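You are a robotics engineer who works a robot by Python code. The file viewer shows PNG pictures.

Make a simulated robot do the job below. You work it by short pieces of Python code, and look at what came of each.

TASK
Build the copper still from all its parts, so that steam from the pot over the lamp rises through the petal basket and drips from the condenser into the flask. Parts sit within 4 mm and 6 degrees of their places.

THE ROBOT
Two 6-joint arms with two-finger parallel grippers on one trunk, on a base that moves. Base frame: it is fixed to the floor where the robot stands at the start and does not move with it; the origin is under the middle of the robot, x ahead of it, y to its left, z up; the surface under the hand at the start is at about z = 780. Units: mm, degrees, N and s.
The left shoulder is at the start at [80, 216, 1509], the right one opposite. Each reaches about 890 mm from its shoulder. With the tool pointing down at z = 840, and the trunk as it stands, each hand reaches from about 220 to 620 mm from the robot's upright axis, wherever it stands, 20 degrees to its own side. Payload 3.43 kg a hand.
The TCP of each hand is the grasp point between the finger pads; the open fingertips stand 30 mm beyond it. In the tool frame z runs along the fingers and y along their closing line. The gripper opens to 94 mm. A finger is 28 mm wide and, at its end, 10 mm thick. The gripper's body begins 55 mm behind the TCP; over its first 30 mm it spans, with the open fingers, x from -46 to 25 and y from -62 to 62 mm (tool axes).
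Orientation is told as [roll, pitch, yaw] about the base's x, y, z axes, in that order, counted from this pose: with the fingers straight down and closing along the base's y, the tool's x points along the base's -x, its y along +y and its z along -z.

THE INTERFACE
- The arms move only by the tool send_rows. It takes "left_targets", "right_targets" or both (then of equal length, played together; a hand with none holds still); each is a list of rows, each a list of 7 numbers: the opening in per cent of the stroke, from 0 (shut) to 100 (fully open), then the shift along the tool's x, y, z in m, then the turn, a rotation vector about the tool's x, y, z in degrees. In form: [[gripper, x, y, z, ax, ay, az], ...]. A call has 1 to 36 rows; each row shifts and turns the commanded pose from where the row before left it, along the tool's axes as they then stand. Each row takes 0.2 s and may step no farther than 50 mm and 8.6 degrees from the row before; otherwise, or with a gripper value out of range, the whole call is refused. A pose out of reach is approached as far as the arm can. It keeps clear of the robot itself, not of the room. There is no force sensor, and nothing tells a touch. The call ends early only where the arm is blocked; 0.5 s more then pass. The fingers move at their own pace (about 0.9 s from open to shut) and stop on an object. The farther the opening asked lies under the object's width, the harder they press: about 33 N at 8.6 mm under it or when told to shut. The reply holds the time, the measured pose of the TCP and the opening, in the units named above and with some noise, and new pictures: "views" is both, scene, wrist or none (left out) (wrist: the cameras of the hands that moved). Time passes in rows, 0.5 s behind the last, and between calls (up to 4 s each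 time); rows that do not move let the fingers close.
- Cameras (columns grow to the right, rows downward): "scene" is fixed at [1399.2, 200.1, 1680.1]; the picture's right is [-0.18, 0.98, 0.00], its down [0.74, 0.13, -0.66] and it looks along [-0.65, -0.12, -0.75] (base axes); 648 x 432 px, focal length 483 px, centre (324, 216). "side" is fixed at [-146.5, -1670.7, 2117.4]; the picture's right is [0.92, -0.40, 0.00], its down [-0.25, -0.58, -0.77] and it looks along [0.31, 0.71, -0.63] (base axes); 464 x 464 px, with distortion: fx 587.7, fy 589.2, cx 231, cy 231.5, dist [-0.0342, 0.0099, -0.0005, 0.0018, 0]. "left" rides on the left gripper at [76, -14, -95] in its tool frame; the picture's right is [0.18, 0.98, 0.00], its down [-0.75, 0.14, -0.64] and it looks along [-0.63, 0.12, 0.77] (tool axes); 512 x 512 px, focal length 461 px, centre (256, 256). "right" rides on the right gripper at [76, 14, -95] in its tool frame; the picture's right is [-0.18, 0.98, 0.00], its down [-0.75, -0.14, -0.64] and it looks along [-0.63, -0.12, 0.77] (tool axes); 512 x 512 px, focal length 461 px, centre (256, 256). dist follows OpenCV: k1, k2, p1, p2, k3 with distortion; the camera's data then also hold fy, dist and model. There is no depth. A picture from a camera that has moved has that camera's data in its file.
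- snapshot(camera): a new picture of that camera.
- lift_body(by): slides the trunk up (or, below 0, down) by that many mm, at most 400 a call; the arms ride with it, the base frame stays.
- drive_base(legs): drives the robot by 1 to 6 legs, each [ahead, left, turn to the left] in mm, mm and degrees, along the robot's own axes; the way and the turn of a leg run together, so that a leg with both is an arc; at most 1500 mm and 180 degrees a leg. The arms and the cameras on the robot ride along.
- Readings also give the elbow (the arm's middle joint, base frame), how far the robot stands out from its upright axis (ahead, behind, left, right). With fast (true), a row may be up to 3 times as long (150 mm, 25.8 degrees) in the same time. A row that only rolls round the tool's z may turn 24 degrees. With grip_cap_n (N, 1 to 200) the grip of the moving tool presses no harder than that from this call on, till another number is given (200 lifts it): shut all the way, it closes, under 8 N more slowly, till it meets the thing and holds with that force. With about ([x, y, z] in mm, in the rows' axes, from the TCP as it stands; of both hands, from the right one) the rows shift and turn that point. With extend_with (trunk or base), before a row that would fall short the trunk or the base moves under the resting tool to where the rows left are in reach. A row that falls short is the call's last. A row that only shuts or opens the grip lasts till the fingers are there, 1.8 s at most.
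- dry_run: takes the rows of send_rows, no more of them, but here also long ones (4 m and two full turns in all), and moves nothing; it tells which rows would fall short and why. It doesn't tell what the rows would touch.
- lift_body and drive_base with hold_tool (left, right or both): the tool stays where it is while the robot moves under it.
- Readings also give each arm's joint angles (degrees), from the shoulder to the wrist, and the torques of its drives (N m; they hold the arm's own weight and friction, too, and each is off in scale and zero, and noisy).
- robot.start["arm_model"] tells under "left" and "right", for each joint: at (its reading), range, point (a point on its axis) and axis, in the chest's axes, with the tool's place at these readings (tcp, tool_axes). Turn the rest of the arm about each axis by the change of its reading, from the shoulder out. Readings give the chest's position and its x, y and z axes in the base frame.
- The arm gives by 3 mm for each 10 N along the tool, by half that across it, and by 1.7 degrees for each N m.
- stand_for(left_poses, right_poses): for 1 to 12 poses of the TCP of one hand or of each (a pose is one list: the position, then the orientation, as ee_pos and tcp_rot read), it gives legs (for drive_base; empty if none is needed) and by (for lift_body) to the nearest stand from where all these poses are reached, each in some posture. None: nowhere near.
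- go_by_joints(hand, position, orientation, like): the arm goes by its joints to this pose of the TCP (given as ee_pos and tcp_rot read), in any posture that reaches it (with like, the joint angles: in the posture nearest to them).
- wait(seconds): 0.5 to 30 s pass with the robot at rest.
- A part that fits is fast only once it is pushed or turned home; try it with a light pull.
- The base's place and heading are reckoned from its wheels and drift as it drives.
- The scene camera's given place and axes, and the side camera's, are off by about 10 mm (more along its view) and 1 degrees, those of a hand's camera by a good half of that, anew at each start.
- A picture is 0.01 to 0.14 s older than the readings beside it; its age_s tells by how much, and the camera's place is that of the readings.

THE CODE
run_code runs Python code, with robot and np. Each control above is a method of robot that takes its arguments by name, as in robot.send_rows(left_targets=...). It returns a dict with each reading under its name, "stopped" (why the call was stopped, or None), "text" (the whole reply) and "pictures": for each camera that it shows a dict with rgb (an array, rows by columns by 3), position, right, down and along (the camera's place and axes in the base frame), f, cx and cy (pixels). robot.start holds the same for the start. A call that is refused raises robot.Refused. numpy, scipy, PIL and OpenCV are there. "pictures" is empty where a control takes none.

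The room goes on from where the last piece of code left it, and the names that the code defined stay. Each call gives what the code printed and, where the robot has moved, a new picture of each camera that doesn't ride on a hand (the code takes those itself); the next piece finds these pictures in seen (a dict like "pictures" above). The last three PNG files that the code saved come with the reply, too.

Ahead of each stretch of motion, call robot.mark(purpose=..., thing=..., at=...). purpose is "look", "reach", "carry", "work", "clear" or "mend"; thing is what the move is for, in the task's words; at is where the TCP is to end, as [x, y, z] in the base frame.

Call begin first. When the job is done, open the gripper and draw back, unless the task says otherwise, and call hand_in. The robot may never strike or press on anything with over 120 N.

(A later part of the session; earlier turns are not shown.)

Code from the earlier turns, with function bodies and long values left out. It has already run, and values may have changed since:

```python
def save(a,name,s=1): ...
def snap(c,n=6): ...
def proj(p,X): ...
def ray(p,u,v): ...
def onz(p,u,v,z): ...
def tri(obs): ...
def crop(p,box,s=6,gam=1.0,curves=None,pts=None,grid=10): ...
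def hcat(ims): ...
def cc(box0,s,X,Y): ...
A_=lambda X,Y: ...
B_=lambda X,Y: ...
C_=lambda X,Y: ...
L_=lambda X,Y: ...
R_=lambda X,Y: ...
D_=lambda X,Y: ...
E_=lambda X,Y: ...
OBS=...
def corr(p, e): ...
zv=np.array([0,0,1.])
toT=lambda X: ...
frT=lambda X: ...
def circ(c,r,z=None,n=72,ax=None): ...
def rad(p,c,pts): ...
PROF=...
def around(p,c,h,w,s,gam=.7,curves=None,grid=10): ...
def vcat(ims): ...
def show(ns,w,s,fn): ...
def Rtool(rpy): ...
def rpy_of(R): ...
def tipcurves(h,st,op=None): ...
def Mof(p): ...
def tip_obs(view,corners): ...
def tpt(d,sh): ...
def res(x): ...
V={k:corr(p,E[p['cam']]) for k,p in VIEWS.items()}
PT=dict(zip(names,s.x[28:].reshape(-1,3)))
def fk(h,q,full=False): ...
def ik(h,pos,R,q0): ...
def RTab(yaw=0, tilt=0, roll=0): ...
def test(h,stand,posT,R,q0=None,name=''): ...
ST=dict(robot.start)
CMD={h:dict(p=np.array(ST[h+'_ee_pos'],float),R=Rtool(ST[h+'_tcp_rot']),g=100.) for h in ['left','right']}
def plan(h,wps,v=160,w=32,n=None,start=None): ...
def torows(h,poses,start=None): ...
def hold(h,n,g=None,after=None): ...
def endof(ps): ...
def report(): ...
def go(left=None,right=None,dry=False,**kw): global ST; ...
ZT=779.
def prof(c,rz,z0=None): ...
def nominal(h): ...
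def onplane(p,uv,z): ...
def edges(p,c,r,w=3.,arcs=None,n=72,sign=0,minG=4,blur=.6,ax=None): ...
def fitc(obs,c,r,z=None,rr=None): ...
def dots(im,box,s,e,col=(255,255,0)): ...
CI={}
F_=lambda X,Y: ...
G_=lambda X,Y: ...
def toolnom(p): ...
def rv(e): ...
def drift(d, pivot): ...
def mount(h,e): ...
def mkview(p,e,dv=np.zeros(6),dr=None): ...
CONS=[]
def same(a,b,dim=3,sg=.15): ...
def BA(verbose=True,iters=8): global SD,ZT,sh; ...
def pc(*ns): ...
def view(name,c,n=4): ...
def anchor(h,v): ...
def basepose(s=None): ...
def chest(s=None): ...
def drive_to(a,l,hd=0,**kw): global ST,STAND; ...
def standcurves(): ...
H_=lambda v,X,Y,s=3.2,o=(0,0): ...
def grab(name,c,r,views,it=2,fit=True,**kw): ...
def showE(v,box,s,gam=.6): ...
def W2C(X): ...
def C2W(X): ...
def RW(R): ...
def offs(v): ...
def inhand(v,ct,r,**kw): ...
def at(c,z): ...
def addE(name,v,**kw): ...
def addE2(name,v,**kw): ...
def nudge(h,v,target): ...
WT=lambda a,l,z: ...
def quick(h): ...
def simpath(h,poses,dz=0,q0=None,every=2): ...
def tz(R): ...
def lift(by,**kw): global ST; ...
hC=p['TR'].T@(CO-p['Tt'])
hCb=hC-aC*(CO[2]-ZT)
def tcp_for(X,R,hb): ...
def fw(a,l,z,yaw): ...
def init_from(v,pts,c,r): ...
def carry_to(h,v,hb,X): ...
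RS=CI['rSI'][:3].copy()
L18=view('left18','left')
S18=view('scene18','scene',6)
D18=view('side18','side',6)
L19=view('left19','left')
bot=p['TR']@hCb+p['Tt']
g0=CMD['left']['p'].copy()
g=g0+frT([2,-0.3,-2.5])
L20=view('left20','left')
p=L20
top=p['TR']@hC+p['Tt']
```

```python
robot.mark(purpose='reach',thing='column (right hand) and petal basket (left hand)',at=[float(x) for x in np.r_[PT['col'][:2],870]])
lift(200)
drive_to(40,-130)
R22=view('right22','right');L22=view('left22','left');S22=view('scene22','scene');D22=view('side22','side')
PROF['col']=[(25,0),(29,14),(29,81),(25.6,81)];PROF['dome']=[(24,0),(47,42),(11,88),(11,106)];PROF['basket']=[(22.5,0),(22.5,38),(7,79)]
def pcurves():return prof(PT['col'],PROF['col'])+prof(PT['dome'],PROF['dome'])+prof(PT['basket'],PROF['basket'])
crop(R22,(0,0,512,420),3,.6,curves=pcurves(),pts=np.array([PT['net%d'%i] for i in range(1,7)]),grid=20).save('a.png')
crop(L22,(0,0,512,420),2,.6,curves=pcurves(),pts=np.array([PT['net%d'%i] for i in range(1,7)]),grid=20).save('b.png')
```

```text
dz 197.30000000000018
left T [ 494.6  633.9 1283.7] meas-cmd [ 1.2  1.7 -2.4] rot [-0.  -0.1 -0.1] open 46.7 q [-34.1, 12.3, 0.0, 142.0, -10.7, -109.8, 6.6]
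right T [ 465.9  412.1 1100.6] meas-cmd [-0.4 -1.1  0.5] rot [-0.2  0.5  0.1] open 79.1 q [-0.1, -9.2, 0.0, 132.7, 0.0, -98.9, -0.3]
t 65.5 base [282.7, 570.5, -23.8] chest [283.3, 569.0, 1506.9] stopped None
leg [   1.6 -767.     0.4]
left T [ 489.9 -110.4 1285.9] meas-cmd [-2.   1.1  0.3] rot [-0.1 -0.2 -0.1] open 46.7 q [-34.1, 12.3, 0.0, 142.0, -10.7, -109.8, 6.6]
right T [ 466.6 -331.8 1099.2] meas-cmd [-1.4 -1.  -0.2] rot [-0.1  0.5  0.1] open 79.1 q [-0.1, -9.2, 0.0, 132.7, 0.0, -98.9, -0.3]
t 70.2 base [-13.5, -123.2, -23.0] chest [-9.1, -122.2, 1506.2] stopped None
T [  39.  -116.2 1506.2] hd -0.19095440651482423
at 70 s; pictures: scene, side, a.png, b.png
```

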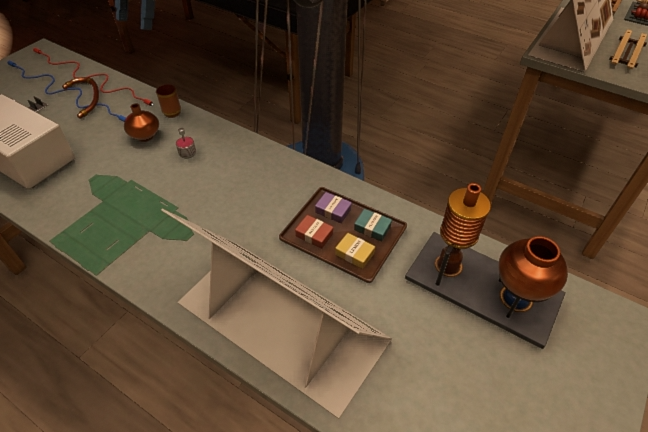

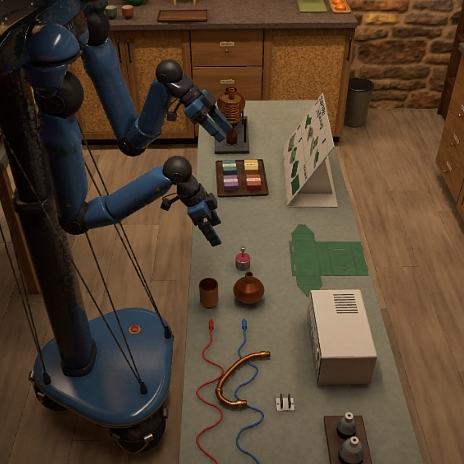

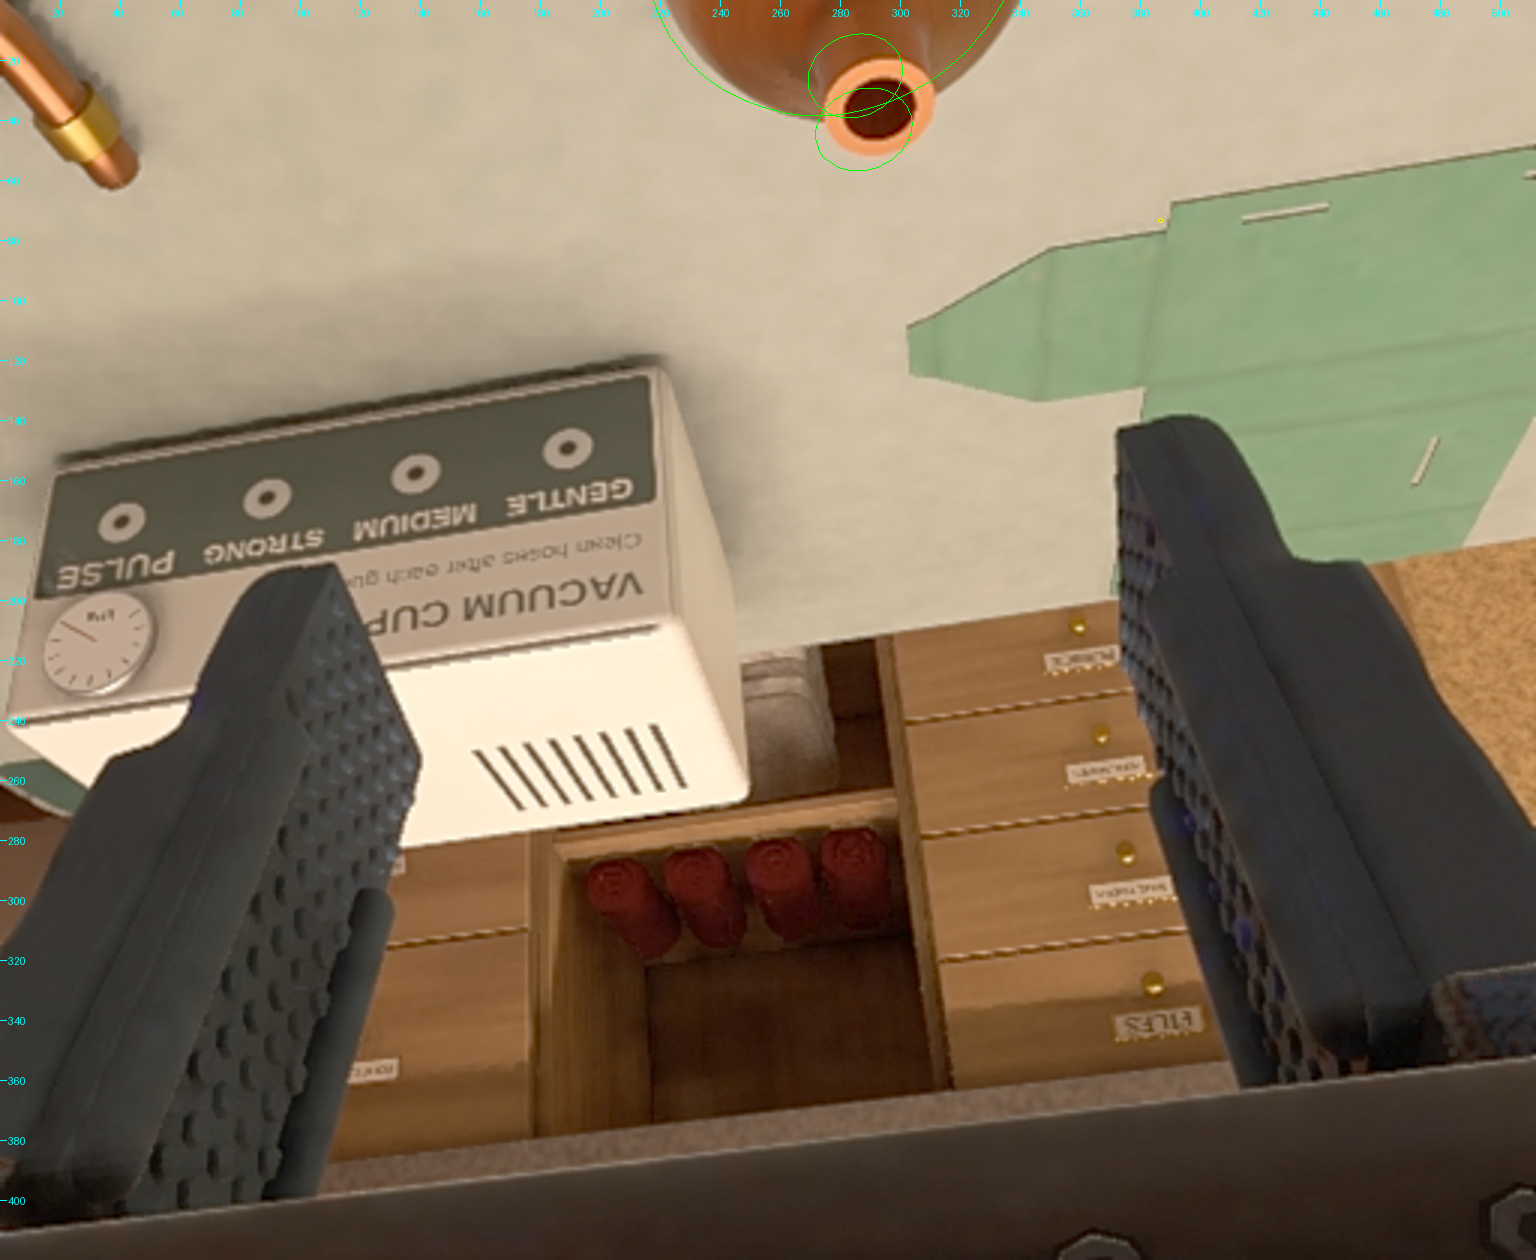

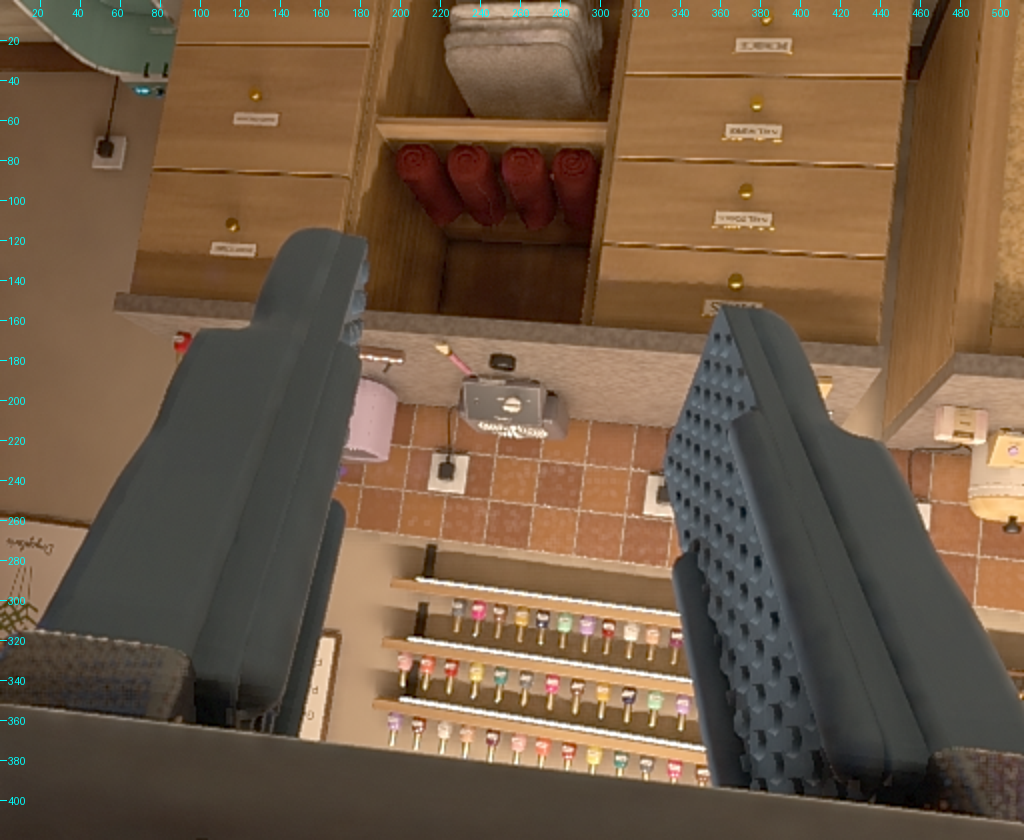

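```python
J_=lambda X,Y:H_('right22',X,Y,3)
OBS['net2'].append(J_(1171,203));OBS['dome'].append(J_(880,107));OBS['bandL'].append(J_(80,125))
OBS['net7']=[A_(368,914),J_(907,326)];OBS['net8']=[A_(310,962),J_(909,375)]
for n in ['net7','net8']:CONS.append(([('P',n),('zt',)],lambda A,z:[(A[2]-z[0]-.5)/.5]))
BA();pc('col','dome','knob','basket','bandL','condS')
CMD['right']['p']=CMD['right']['p']+frT([-1,-1,0]);CMD['left']['p']=CMD['left']['p']+frT([-1,1,0])
RK=RTab(5,20);RBk=RTab(-15,15)
gK=PT['col']-[0,0,9]-19*tz(RK);gB=PT['knob']-21*tz(RBk)
pr=plan('right',[(W2C(gK-68*tz(RK)),RW(RK),86)]);pl=plan('left',[(W2C(gB-65*tz(RBk)),RW(RBk),42)],v=170)
pr=plan('right',[(W2C(gK-68*tz(RK)),RW(RK),86)],n=len(pl))
go(pl,pr,dry=True);go(pl,pr)
R23=view('right23','right');L23=view('left23','left');S23=view('scene23','scene')
crop(R23,(60,0,460,380),4,.6,curves=pcurves(),grid=20).save('a.png')
crop(L23,(60,0,460,380),4,.6,curves=pcurves(),pts=np.array([PT['net%d'%i] for i in range(1,9)]),grid=20).save('b.png')
```

```text
scene [1.44, -0.02, -11.71, -0.31, 0.12, -0.05] [2.61, 2.62, 1.37, 0.13, 0.12, 0.08]
side [7.46, 0.06, 7.32, 0.09, -0.14, 0.32] [5.99, 5.47, 7.32, 0.15, 0.17, 0.18]
left [-2.91, 1.28, 14.47, 0.24, 0.21, -0.4] [0.24, 0.34, 0.71, 0.07, 0.09, 0.08]
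right [2.62, -3.38, -2.25, 0.05, 0.23, 0.16] [0.25, 0.34, 0.77, 0.06, 0.07, 0.09]
zt 781.2 tip [13.5  0.6 29.8] drift {1: [1.84, 1.42, 0.04, 0.03, -0.0, 0.65], 2: [7.43, -2.83, 0.03, 0.0, -0.0, 0.5]} it 3
large [('tip:right1', 1.7)]
col [ 458.1 -313.9  863.1] sd [1.8 1.8 1.8]
dome [ 580.4 -298.9  888.6] sd [1.3 1.4 1.3]
knob [ 567.6 -145.8  861.4] sd [1.6 1.5 1.6]
basket [ 567.  -146.4  820. ] sd [1.6 1.5 1.7]
bandL [ 613.9 -525.   793. ] sd [1.6 1.8 1.8]
condS [ 539.4  623.9 1048.7] r 8.09 sd [1.2 0.8 0.8 0.1]
13 rows: every row is in reach
left T [ 535.9 -143.   943.8] meas-cmd [-2.   1.6 -0.6] rot [-0.1 -0.2 -0.2] open 39.6 q [-31.8, 12.4, 0.0, 80.9, -4.2, -78.6, 16.6]
right T [ 415.4 -319.   937.9] meas-cmd [-3.4  1.1  2.1] rot [-0.2  0.3 -0.2] open 80.0 q [-1.9, -19.9, 0.0, 112.5, 0.6, -72.7, -2.7]
t 73.9 base [-13.3, -122.8, -23.0] chest [-9.8, -119.6, 1506.2] stopped None
at 74 s; pictures: scene, side, a.png, b.png
```

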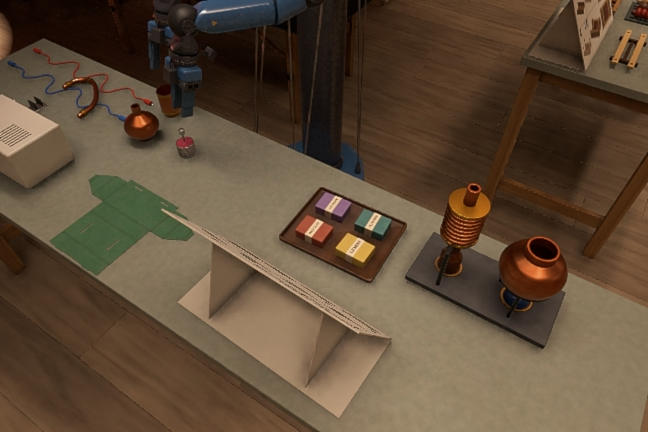

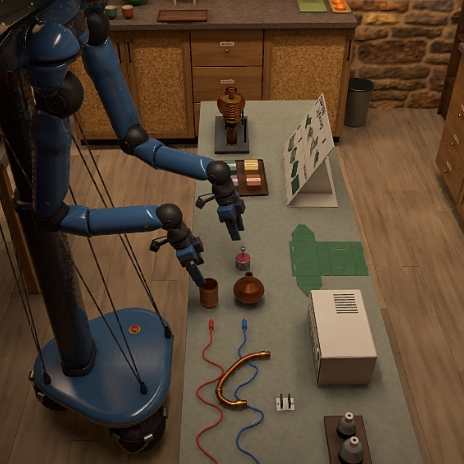

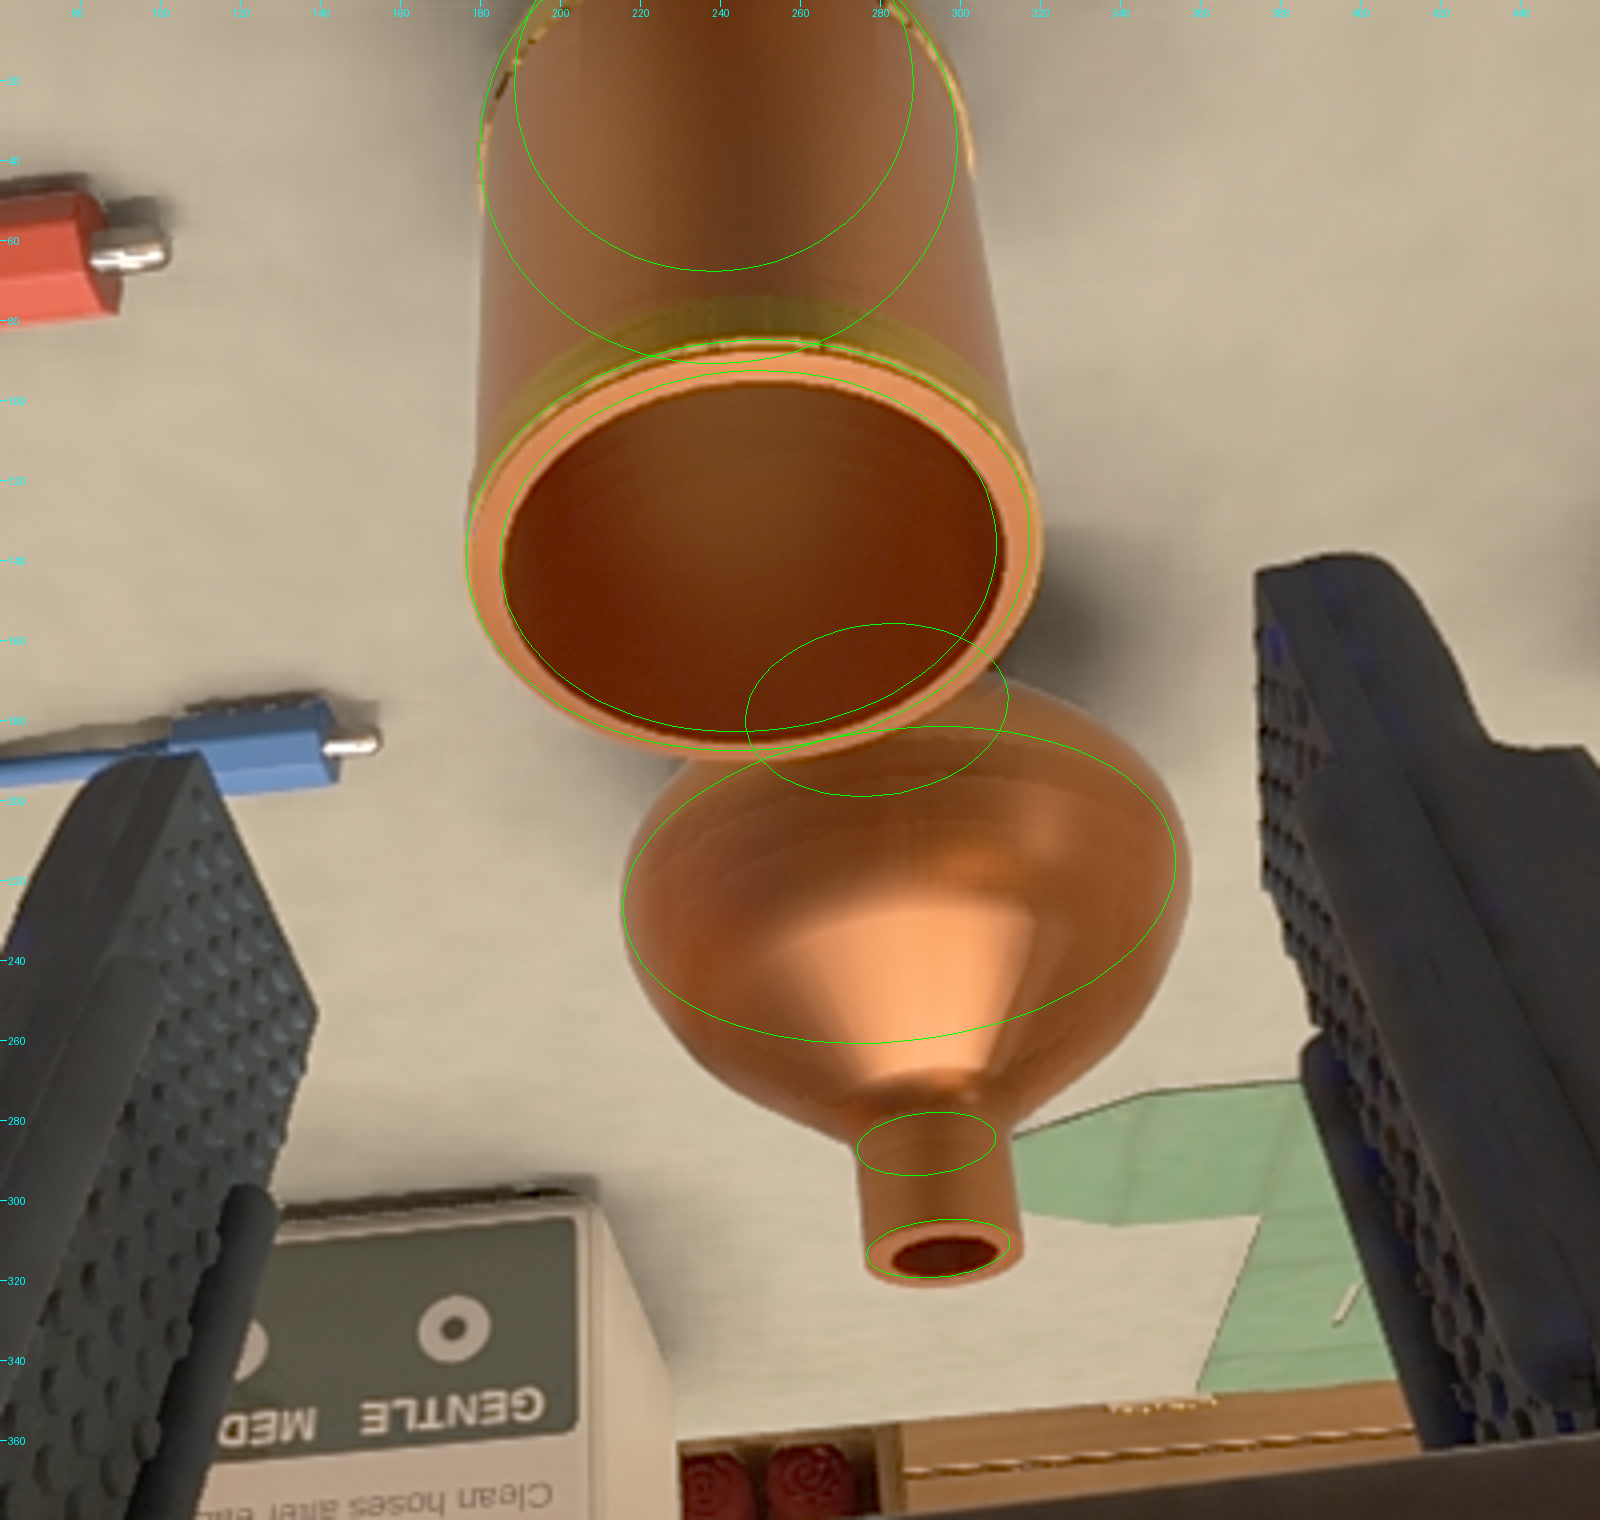

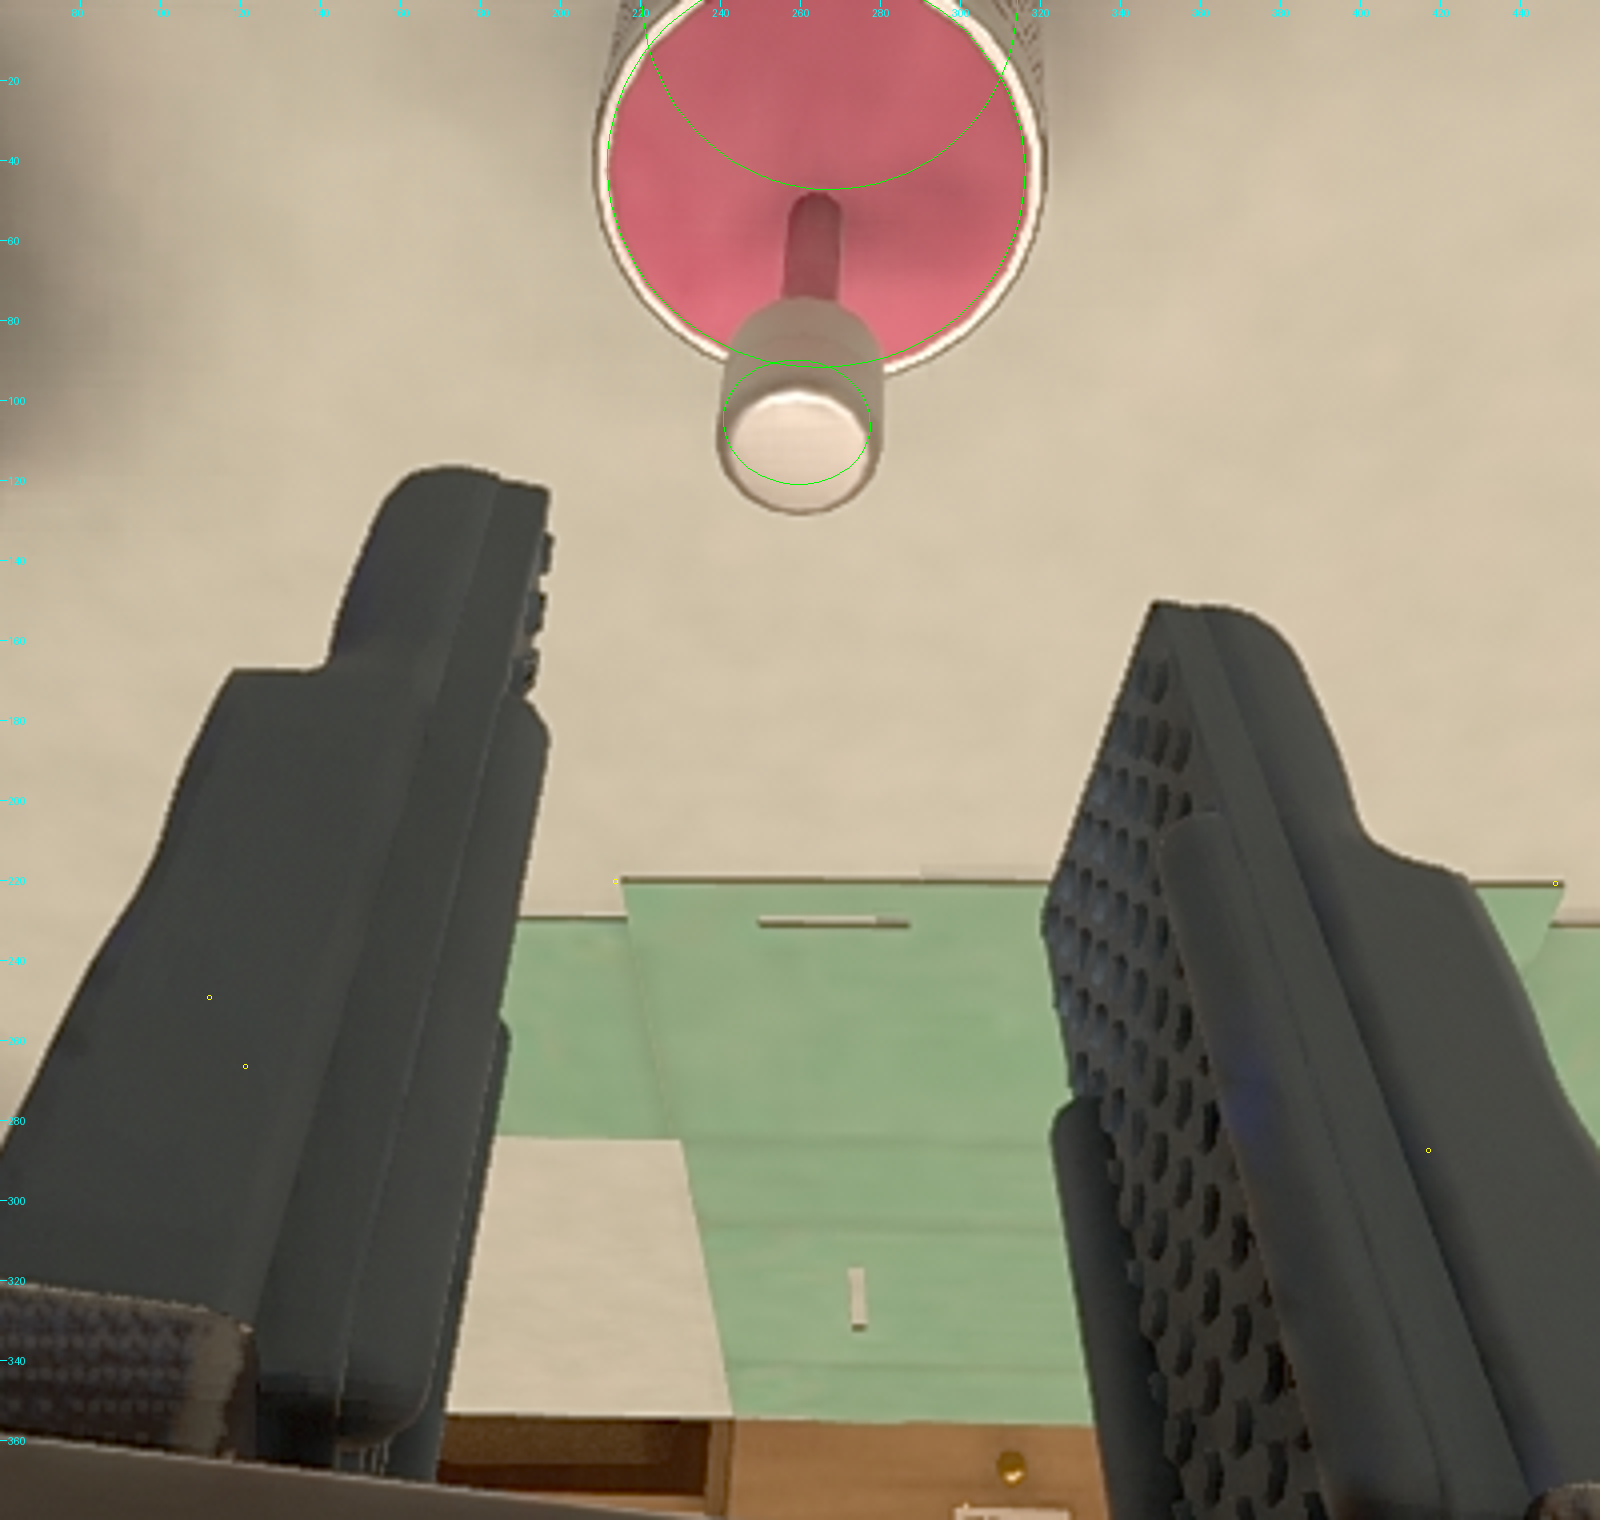

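```python
K_=lambda X,Y:H_('left23',X,Y,4,(60,0))
OBS['net2'].append(K_(621,879));OBS['net1'].append(K_(1566,884))
grab('colI',PT['col']+frT([1,1,0]),25.6,{'right23':dict(sign=1,w=4)},rr=25.67)
grab('domeI',PT['dome'],8.1,{'right23':dict(sign=1,w=3),'right22':dict(sign=1,w=2)})
grab('baskO',PT['basket']+frT([0,.5,0]),24,{'left23':dict(sign=-1,w=2.5,arcs=[(-40,65),(120,220)])},z=820)
grab('knobT',np.r_[PT['knob'][:2],865],7.2,{'left23':dict(sign=-1,w=4)},z=865)
same(('C','colI'),('P','col'),sg=.5);same(('C','domeI'),('P','dome'),sg=.5);same(('C','baskO'),('P','basket'),sg=.8);same(('C','baskO'),('C','knobT'),2,.2);same(('C','baskO'),('P','knob'),2,.8)
BA();pc('colI','domeI','baskO','knobT')
L23,R23=V['left23'],V['right23'];kb=CI['knobT'][:3]
hcat([crop(L23,(195,0,335,140),6,.7,curves=[circ(kb,8,kb[2]-1),circ(kb,8,kb[2]-14),circ(CI['baskO'][:3],CI['baskO'][3])]),showE('right23',(165,0,365,330),3.5)]).save('a.png')
print(offs('left23'),offs('right23'))
```

```text
colI [ 457.2 -313.3  864.6] r 25.67 res 0.08 {'right23': 72}
domeI [ 580.7 -298.9  889.1] r 8.24 res 0.35 {'right23': 69, 'right22': 72}
baskO [ 567.  -146.1  820. ] r 23.77 res 0.11 {'left23': 43}
knobT [ 566.5 -145.9  865. ] r 6.48 res 0.14 {'left23': 72}
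scene [1.44, 0.69, -11.82, -0.27, 0.12, -0.06] [2.56, 2.56, 1.36, 0.13, 0.12, 0.08]
side [7.31, 0.92, 6.71, 0.11, -0.14, 0.35] [5.78, 5.38, 7.0, 0.15, 0.16, 0.18]
left [-2.87, 1.3, 14.44, 0.25, 0.2, -0.4] [0.23, 0.34, 0.71, 0.07, 0.08, 0.08]
right [2.57, -3.33, -2.35, 0.05, 0.24, 0.17] [0.24, 0.33, 0.76, 0.06, 0.06, 0.08]
zt 781.1 tip [13.5  0.6 29.7] drift {1: [1.93, 1.43, 0.05, 0.03, -0.0, 0.64], 2: [7.44, -3.24, 0.01, -0.0, 0.01, 0.43]} it 4
large [('tip:right1', 1.8)]
colI [ 458.2 -314.5  863.7] r 25.85 sd [1.3 1.4 1.4 0.2]
domeI [ 580.6 -299.4  888.6] r 8.18 sd [1.2 1.1 1.  0.1]
baskO [ 566.9 -147.2  820.3] r 23.72 sd [1.  1.  1.5 0.2]
knobT [ 566.9 -147.2  864.5] r 6.49 sd [1.  1.  1.2 0.1]
(array([-2. ,  0.7, -1. ]), array([-0.1, -0.2, -0.2])) (array([-2.6,  1. ,  2.2]), array([-0.3,  0.1, -0.2]))
at 74 s; pictures: a.png
```

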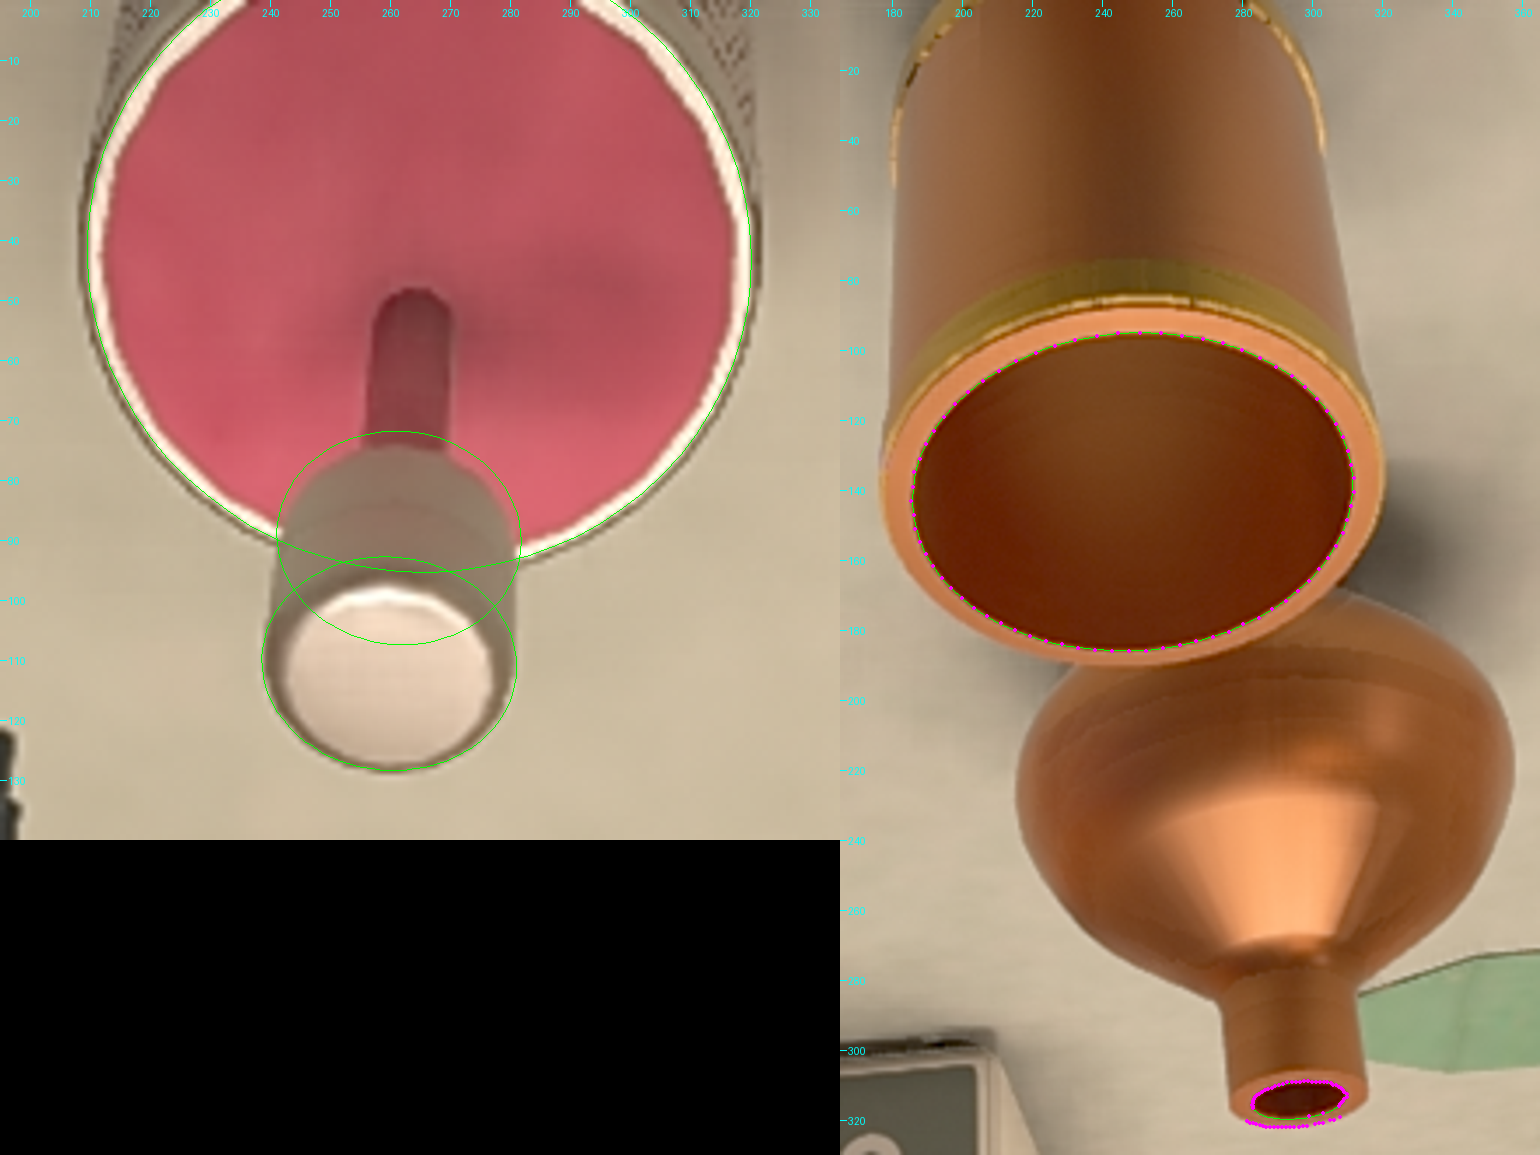

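```python
KC=CI['colI'][:3].copy();KB=CI['knobT'][:3].copy()
gK=KC-[0,0,9]-19*tz(RK);gB=KB-[0,0,6]-23.5*tz(RBk)
gr=nudge('right','right23',gK)+frT([.5,0,-.5]);gl=nudge('left','left23',gB)
pr=plan('right',[(gr,None,82)],v=70);pl=plan('left',[(gl,None,36)],n=len(pr))
pl+=hold('left',4,0,pl);pr+=hold('right',4,0,pr)
go(pl,pr)
R24=view('right24','right');L24=view('left24','left')
rK=CI['colI'][3]
p=R24;x=grab(None,KC,rK,{'right24':dict(sign=1,w=8)},it=3,rr=rK);hK=p['TR'].T@(x[:3]-p['Tt']);aK=p['TR'].T@zv;print('col in hand',hK,aK*57.3)
p=L24;xb=grab(None,CI['baskO'][:3],23.7,{'left24':dict(sign=-1,w=5,arcs=[(190,350)])},it=2,z=CI['baskO'][2]);print(toT(p['Tt']),p['TR'].T@(KB-p['Tt']))
hcat([crop(R24,(60,0,460,380),2.2,.6,curves=[circ(x[:3],x[3])],grid=40),crop(L24,(60,0,460,380),2.2,.6,curves=[circ(xb[:3],xb[3]),circ(KB,6.5)],grid=40)]).save('a.png')
```

```text
left T [ 554.3 -150.9  882.2] meas-cmd [-0.5 -0.8 -0.1] rot [-0.  -0.1 -0.2] open 14.5 q [-31.3, 17.6, 0.0, 62.5, -4.4, -65.5, 17.1]
right T [ 443.1 -319.4  870.4] meas-cmd [-2.1 -0.5  0.5] rot [-0.2  0.5  0.2] open 58.1 q [-1.7, -13.9, 0.0, 95.7, 1.0, -62.3, -3.5]
t 77.0 base [-13.3, -122.8, -23.0] chest [-9.6, -119.8, 1506.2] stopped None
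None [ 458.6 -315.8  864.1] r 25.85 res 0.13 {'right24': 72}
col in hand [-3.2 -0.2  8.4] [-19.1  -0.2 -54. ]
None [ 568.  -148.4  820.3] r 23.68 res 0.11 {'left24': 31}
[ 563.  -147.3  882.9] [ 1.2  1.2 18.8]
at 77 s; pictures: scene, side, a.png
```

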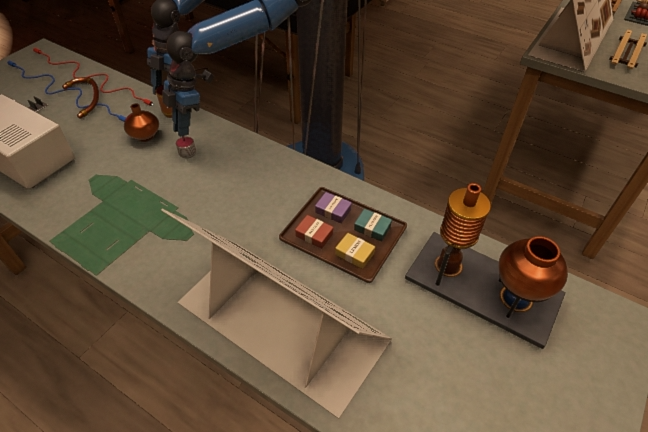

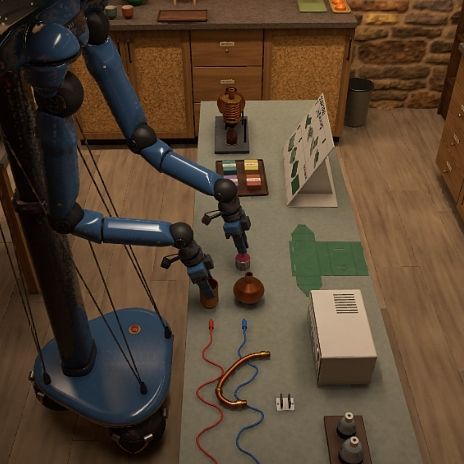

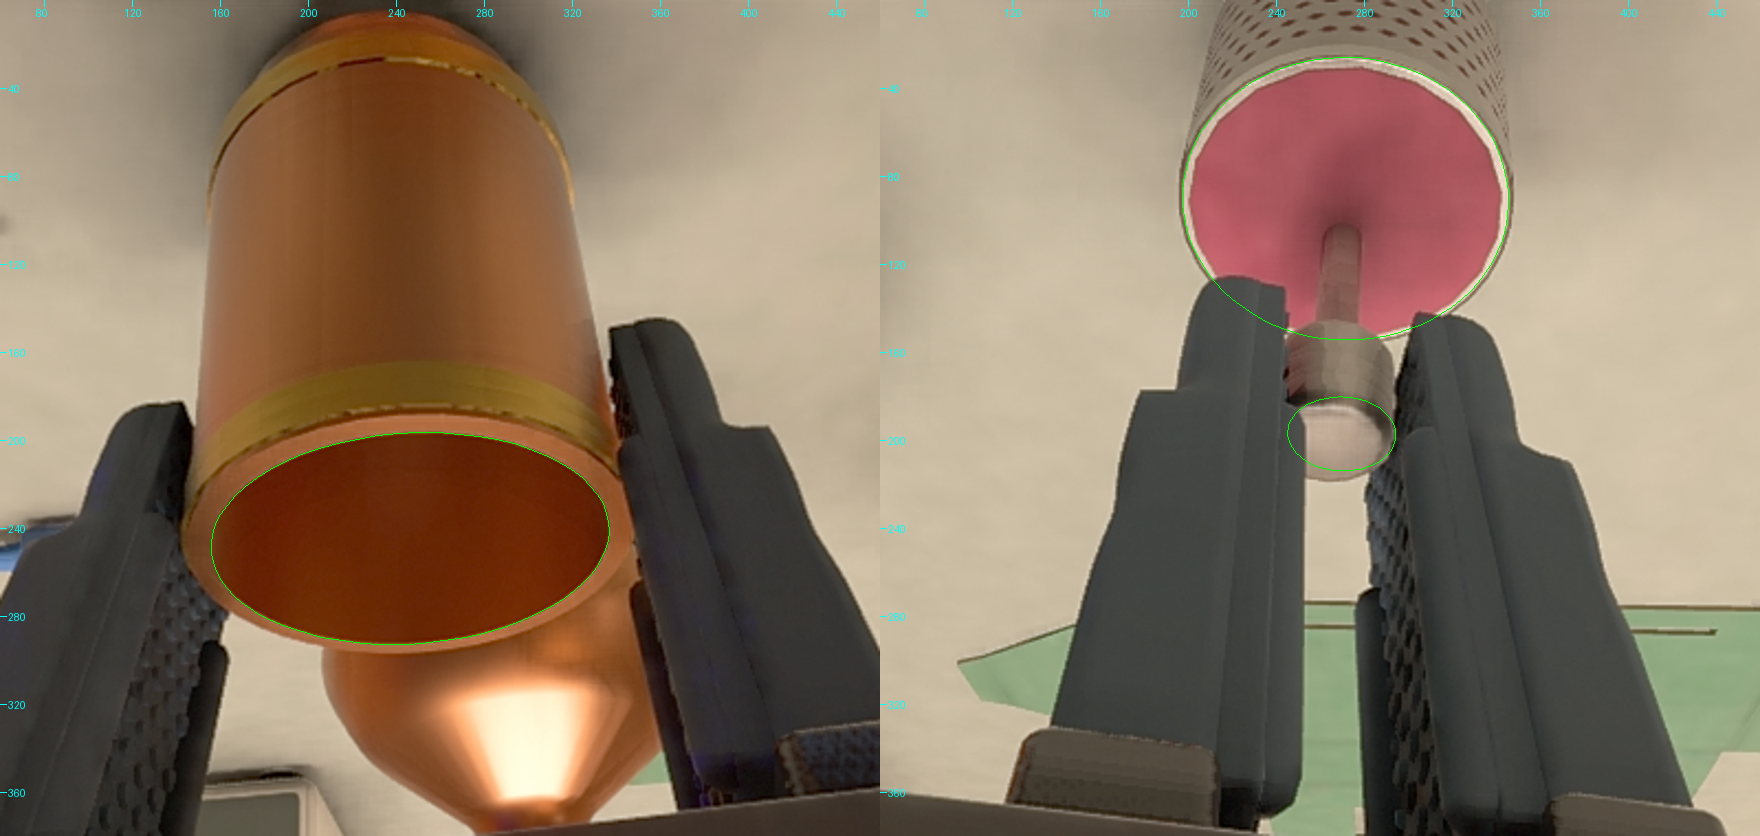

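```python
p=V['left24'];hB=p['TR'].T@(xb[:3]-p['Tt']);aB=p['TR'].T@zv;hBb=hB-aB*(820.3-ZT);print(hB,aB*57.3)
hKb=hK-aK*82.6
cT=toT(C2W(chest()[0]));print(cT)
RK2=RTab(18,20)
pr=plan('right',[(CMD['right']['p']+[0,0,60],None,0),(WT(cT[0]+505,cT[1]-215,1165),RW(RK2),0)],v=170)
pl=plan('left',[(CMD['left']['p']+[0,0,60],None,0),(WT(cT[0]+505,cT[1]+250,1178),RW(RTab(-15,15)),0)],v=170)
pr=plan('right',[(CMD['right']['p']+[0,0,60],None,0),(WT(cT[0]+505,cT[1]-215,1165),RW(RK2),0)],n=len(pl))
simpath('right',pr,every=5);simpath('left',pl,every=5);go(pl,pr,dry=True)
s2=(0,700,0,0)
test('right',s2,[535,778,1075],RTab(20,20),name='col');test('right',s2,[535,624,1165],RTab(20,20),name='col over');test('left',s2,[535,780,1160],RTab(-15,15),name='bask');test('left',s2,[535,780,1070],RTab(-15,15),name='bask')
```

```text
[11.4  0.3 61.8] [-14.9   0.  -55.3]
[  45.7 -114.2 1506.2]
0 [ 445.2 -319.   875. ] [ -1.4 -13.9   0.   96.4   1.3 -62.6  -3.6] err 0.0 dq 1 elb [  65.3 -331.2 1145.7] wr [ 375.2 -324.5 1067.6]
5 [ 451.3 -319.9  987.3] [ -0.4 -14.1   0.  116.9   2.5 -82.9  -7.2] err 0.0 dq 5 elb [  63.8 -330.3 1145.9] wr [ 381.7 -329.1 1180. ]
10 [ 498.2 -326.7 1103.3] [   2.3   -0.7    0.   125.8    5.8 -105.8  -13.9] err 0.0 dq 4 elb [ 149.3 -331.5 1143.6] wr [ 430.1 -343.6 1295.9]
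13 [ 537.6 -332.4 1160.7] [   3.6   10.2    0.   124.1    7.8 -115.   -16.5] err 1.7 dq 2 elb [ 217.1 -336.7 1156.3] wr [ 469.4 -353.3 1352. ]
14 [ 541.  -332.9 1165. ] [   3.7   10.9    0.   123.9    8.  -115.   -16.7] err 3.5 dq 1 elb [ 220.8 -337.1 1157.4] wr [ 471.7 -354.  1354.8]
0 [ 554.7 -150.1  889.4] [-31.4  17.5   0.   63.8  -4.5 -67.   17.3] err 0.0 dq 1 elb [ 240.9   25.5 1171.9] wr [ 503.6 -135.9 1087.5]
5 [ 553.9 -125.8 1024.5] [-28.7  14.3   0.   92.9  -3.5 -92.5  12.9] err 0.0 dq 6 elb [ 227.5   40.5 1164.3] wr [ 502.7 -111.6 1222.5]
10 [ 548.9   10.7 1136.6] [ -11.2   13.1    0.   116.2    1.2 -114.4   -3.5] err 0.0 dq 5 elb [ 233.9   77.8 1161.9] wr [ 497.7   24.8 1334.6]
11 [ 547.4   50.7 1153.6] [  -5.3   12.3    0.   119.6    2.9 -115.    -8.3] err 8.9 dq 6 elb [ 230.7   90.3 1160.2] wr [ 490.5   65.4 1344.9]
12 [ 545.8   94.4 1168.2] [   1.4   11.8    0.   122.1    5.  -115.   -13.6] err 18.0 dq 7 elb [ 228.1  103.4 1159.2] wr [ 482.8  108.7 1352.4]
13 [ 544.8  122.5 1175.7] [   5.7   11.8    0.   122.8    6.3 -115.   -17.1] err 22.8 dq 4 elb [ 228.   111.7 1159.3] wr [ 478.8  135.7 1356.2]
14 [ 544.5  132.1 1178.1] [   7.1   11.9    0.   123.     6.7 -115.   -18.2] err 24.2 dq 1 elb [ 228.3  114.6 1159.5] wr [ 477.5  145.  1357.4]
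15 rows: left hand would fall short: row 12, 13, 14 (row 12: joint 5 at its end (1 is at the shoulder); short by 23.0 mm and 0.0 degrees; no clear posture reaches the last pose from here; it does with the base -100.0 mm ahead and 0.0 to the left; it does with the tool turned by [1.0, -15.0, 3.0] degrees about the base axes; with extend_with the robot looks for a place from which the rows are in reach)
right hand would fall short: row 14 (row 14: joint 5 at its end (1 is at the shoulder); short by 6.0 mm and 0.0 degrees; no clear posture reaches the last pose from here; it does with the base -71.0 mm ahead and 71.0 to the left; it does with the tool turned by [-14.0, 1.0, -5.0] degrees about the base axes; with extend_with the robot looks for a place from which the rows are in reach)
col        right [-34.7  21.1   0.   90.8  -5.  -92.5  13.6] err 0.0 elbow [ 215.5  578.4 1183.3]
col over   right [ -16.5   17.6    0.   114.2    1.3 -111.8   -2.8] err 0.0 elbow [ 218.4  525.5 1173.6]
bask       left [ -16.8   19.4    0.   111.1   -0.5 -115.     1.5] err 2.1 elbow [ 228.4  870.7 1178.4]
bask       left [ -16.8   13.4    0.   102.3   -0.5 -100.7    1.6] err 0.0 elbow [ 194.3  881.  1163.9]
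at 77 s; pictures: scene, side
```

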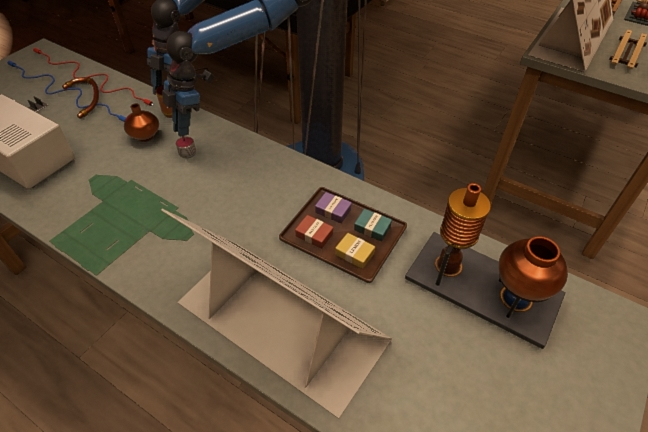

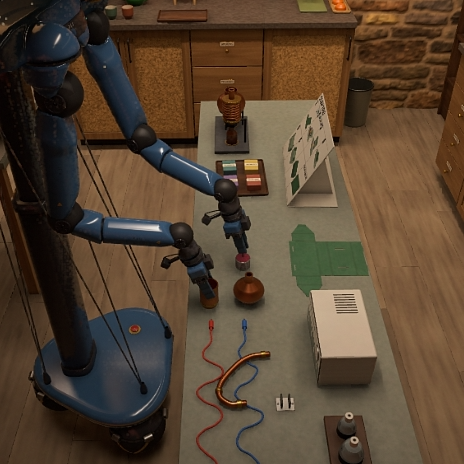

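```python
pl=plan('left',[(CMD['left']['p']+[0,0,60],None,0),(WT(cT[0]+580,cT[1]+215,1170),RW(RTab(-17,15)),0)],v=170)
pr=plan('right',[(CMD['right']['p']+[0,0,60],None,0),(WT(cT[0]+535,cT[1]-270,1158),RW(RK2),0)],n=len(pl))
simpath('right',pr,every=20);simpath('left',pl,every=20)
t=robot.dry_run(left_targets=torows('left',pl),right_targets=torows('right',pr))['text'];print(t)
if 'every row' in t:
    robot.mark(purpose='carry',thing='column and petal basket to the still',at=[float(x) for x in frT([535,779,1050])])
    go(pl,pr)
    R25=view('right25','right');L25=view('left25','left')
    if not ST['stopped'] and ST['left_opening']>10 and ST['right_opening']>50:
        drive_to(-15,760)
    R26=view('right26','right');L26=view('left26','left');S26=view('scene26','scene');D26=view('side26','side')
    def sc():return [circ(CI[n][:3],CI[n][3]) for n in ['potS','condS']]+[circ(CI['condS'][:3],39,1010),np.array([PT[k] for k in ['pl1','pl2','pl3','pl4','pl1']])]
    crop(R26,(0,0,512,420),3,.6,curves=sc(),pts=np.array([PT[k] for k in['cardF','cardN']]),grid=20).save('a.png')
    crop(L26,(0,0,512,420),3,.6,curves=sc(),pts=np.array([PT[k] for k in['cardF','cardN']]),grid=20).save('b.png')
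```

```text
0 [ 445.2 -319.   875.8] [ -1.4 -13.9   0.   96.6   1.3 -62.7  -3.6] err 0.0 dq 1 elb [  65.1 -331.2 1145.7] wr [ 375.2 -324.5 1068.4]
13 [ 570.6 -388.1 1158. ] [  11.4   15.6    0.   116.    10.5 -113.6  -23.4] err 0.0 dq 1 elb [ 247.  -356.8 1167.3] wr [ 503.6 -409.3 1350.6]
0 [ 554.7 -150.1  889.6] [-31.4  17.5   0.   63.9  -4.5 -67.   17.3] err 0.0 dq 1 elb [ 240.8   25.6 1171.9] wr [ 503.6 -135.9 1087.6]
12 [ 616.8   87.3 1167.4] [   0.5   23.7    0.   106.1    5.  -115.   -14.9] err 1.6 dq 3 elb [ 297.6  101.9 1189.5] wr [ 565.3  103.2 1364.2]
13 [ 619.2   96.5 1170.1] [   1.6   24.2    0.   105.7    5.3 -115.   -16. ] err 2.5 dq 1 elb [ 300.   105.7 1190.9] wr [ 567.3  112.4 1366.3]
every row is in reach
left T [ 620.6   94.6 1167.1] meas-cmd [ 1.4 -1.9 -3. ] rot [-0.1 -0.4 -0.1] open 14.5 q [1.7, 24.4, 0.0, 105.2, 5.5, -115.0, -16.1]
right T [ 570.7 -387.9 1158.8] meas-cmd [0.1 0.3 0.8] rot [-0.2  0.5 -0.3] open 58.1 q [11.0, 15.9, 0.0, 116.0, 10.0, -114.4, -23.1]
t 80.4 base [-13.4, -122.8, -23.0] chest [-9.7, -119.9, 1506.2] stopped None
leg [-58.5 874.4  -0.2]
left T [ 575.3  958.1 1167.4] meas-cmd [ 1.7 -0.2 -2.2] rot [-0.1 -0.2 -0.1] open 14.5 q [1.7, 24.3, 0.0, 105.4, 5.5, -115.1, -16.1]
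right T [ 513.3  476.2 1156.8] meas-cmd [ 0.2  1.2 -0.3] rot [-0.2  0.7 -0. ] open 58.1 q [11.0, 15.9, 0.0, 115.9, 10.0, -114.4, -23.1]
t 86.0 base [283.2, 708.7, -24.2] chest [283.1, 706.9, 1505.8] stopped None
T [ -13.   761.4 1505.8] hd -1.5993821325438546
at 86 s; pictures: scene, side, a.png, b.png
```

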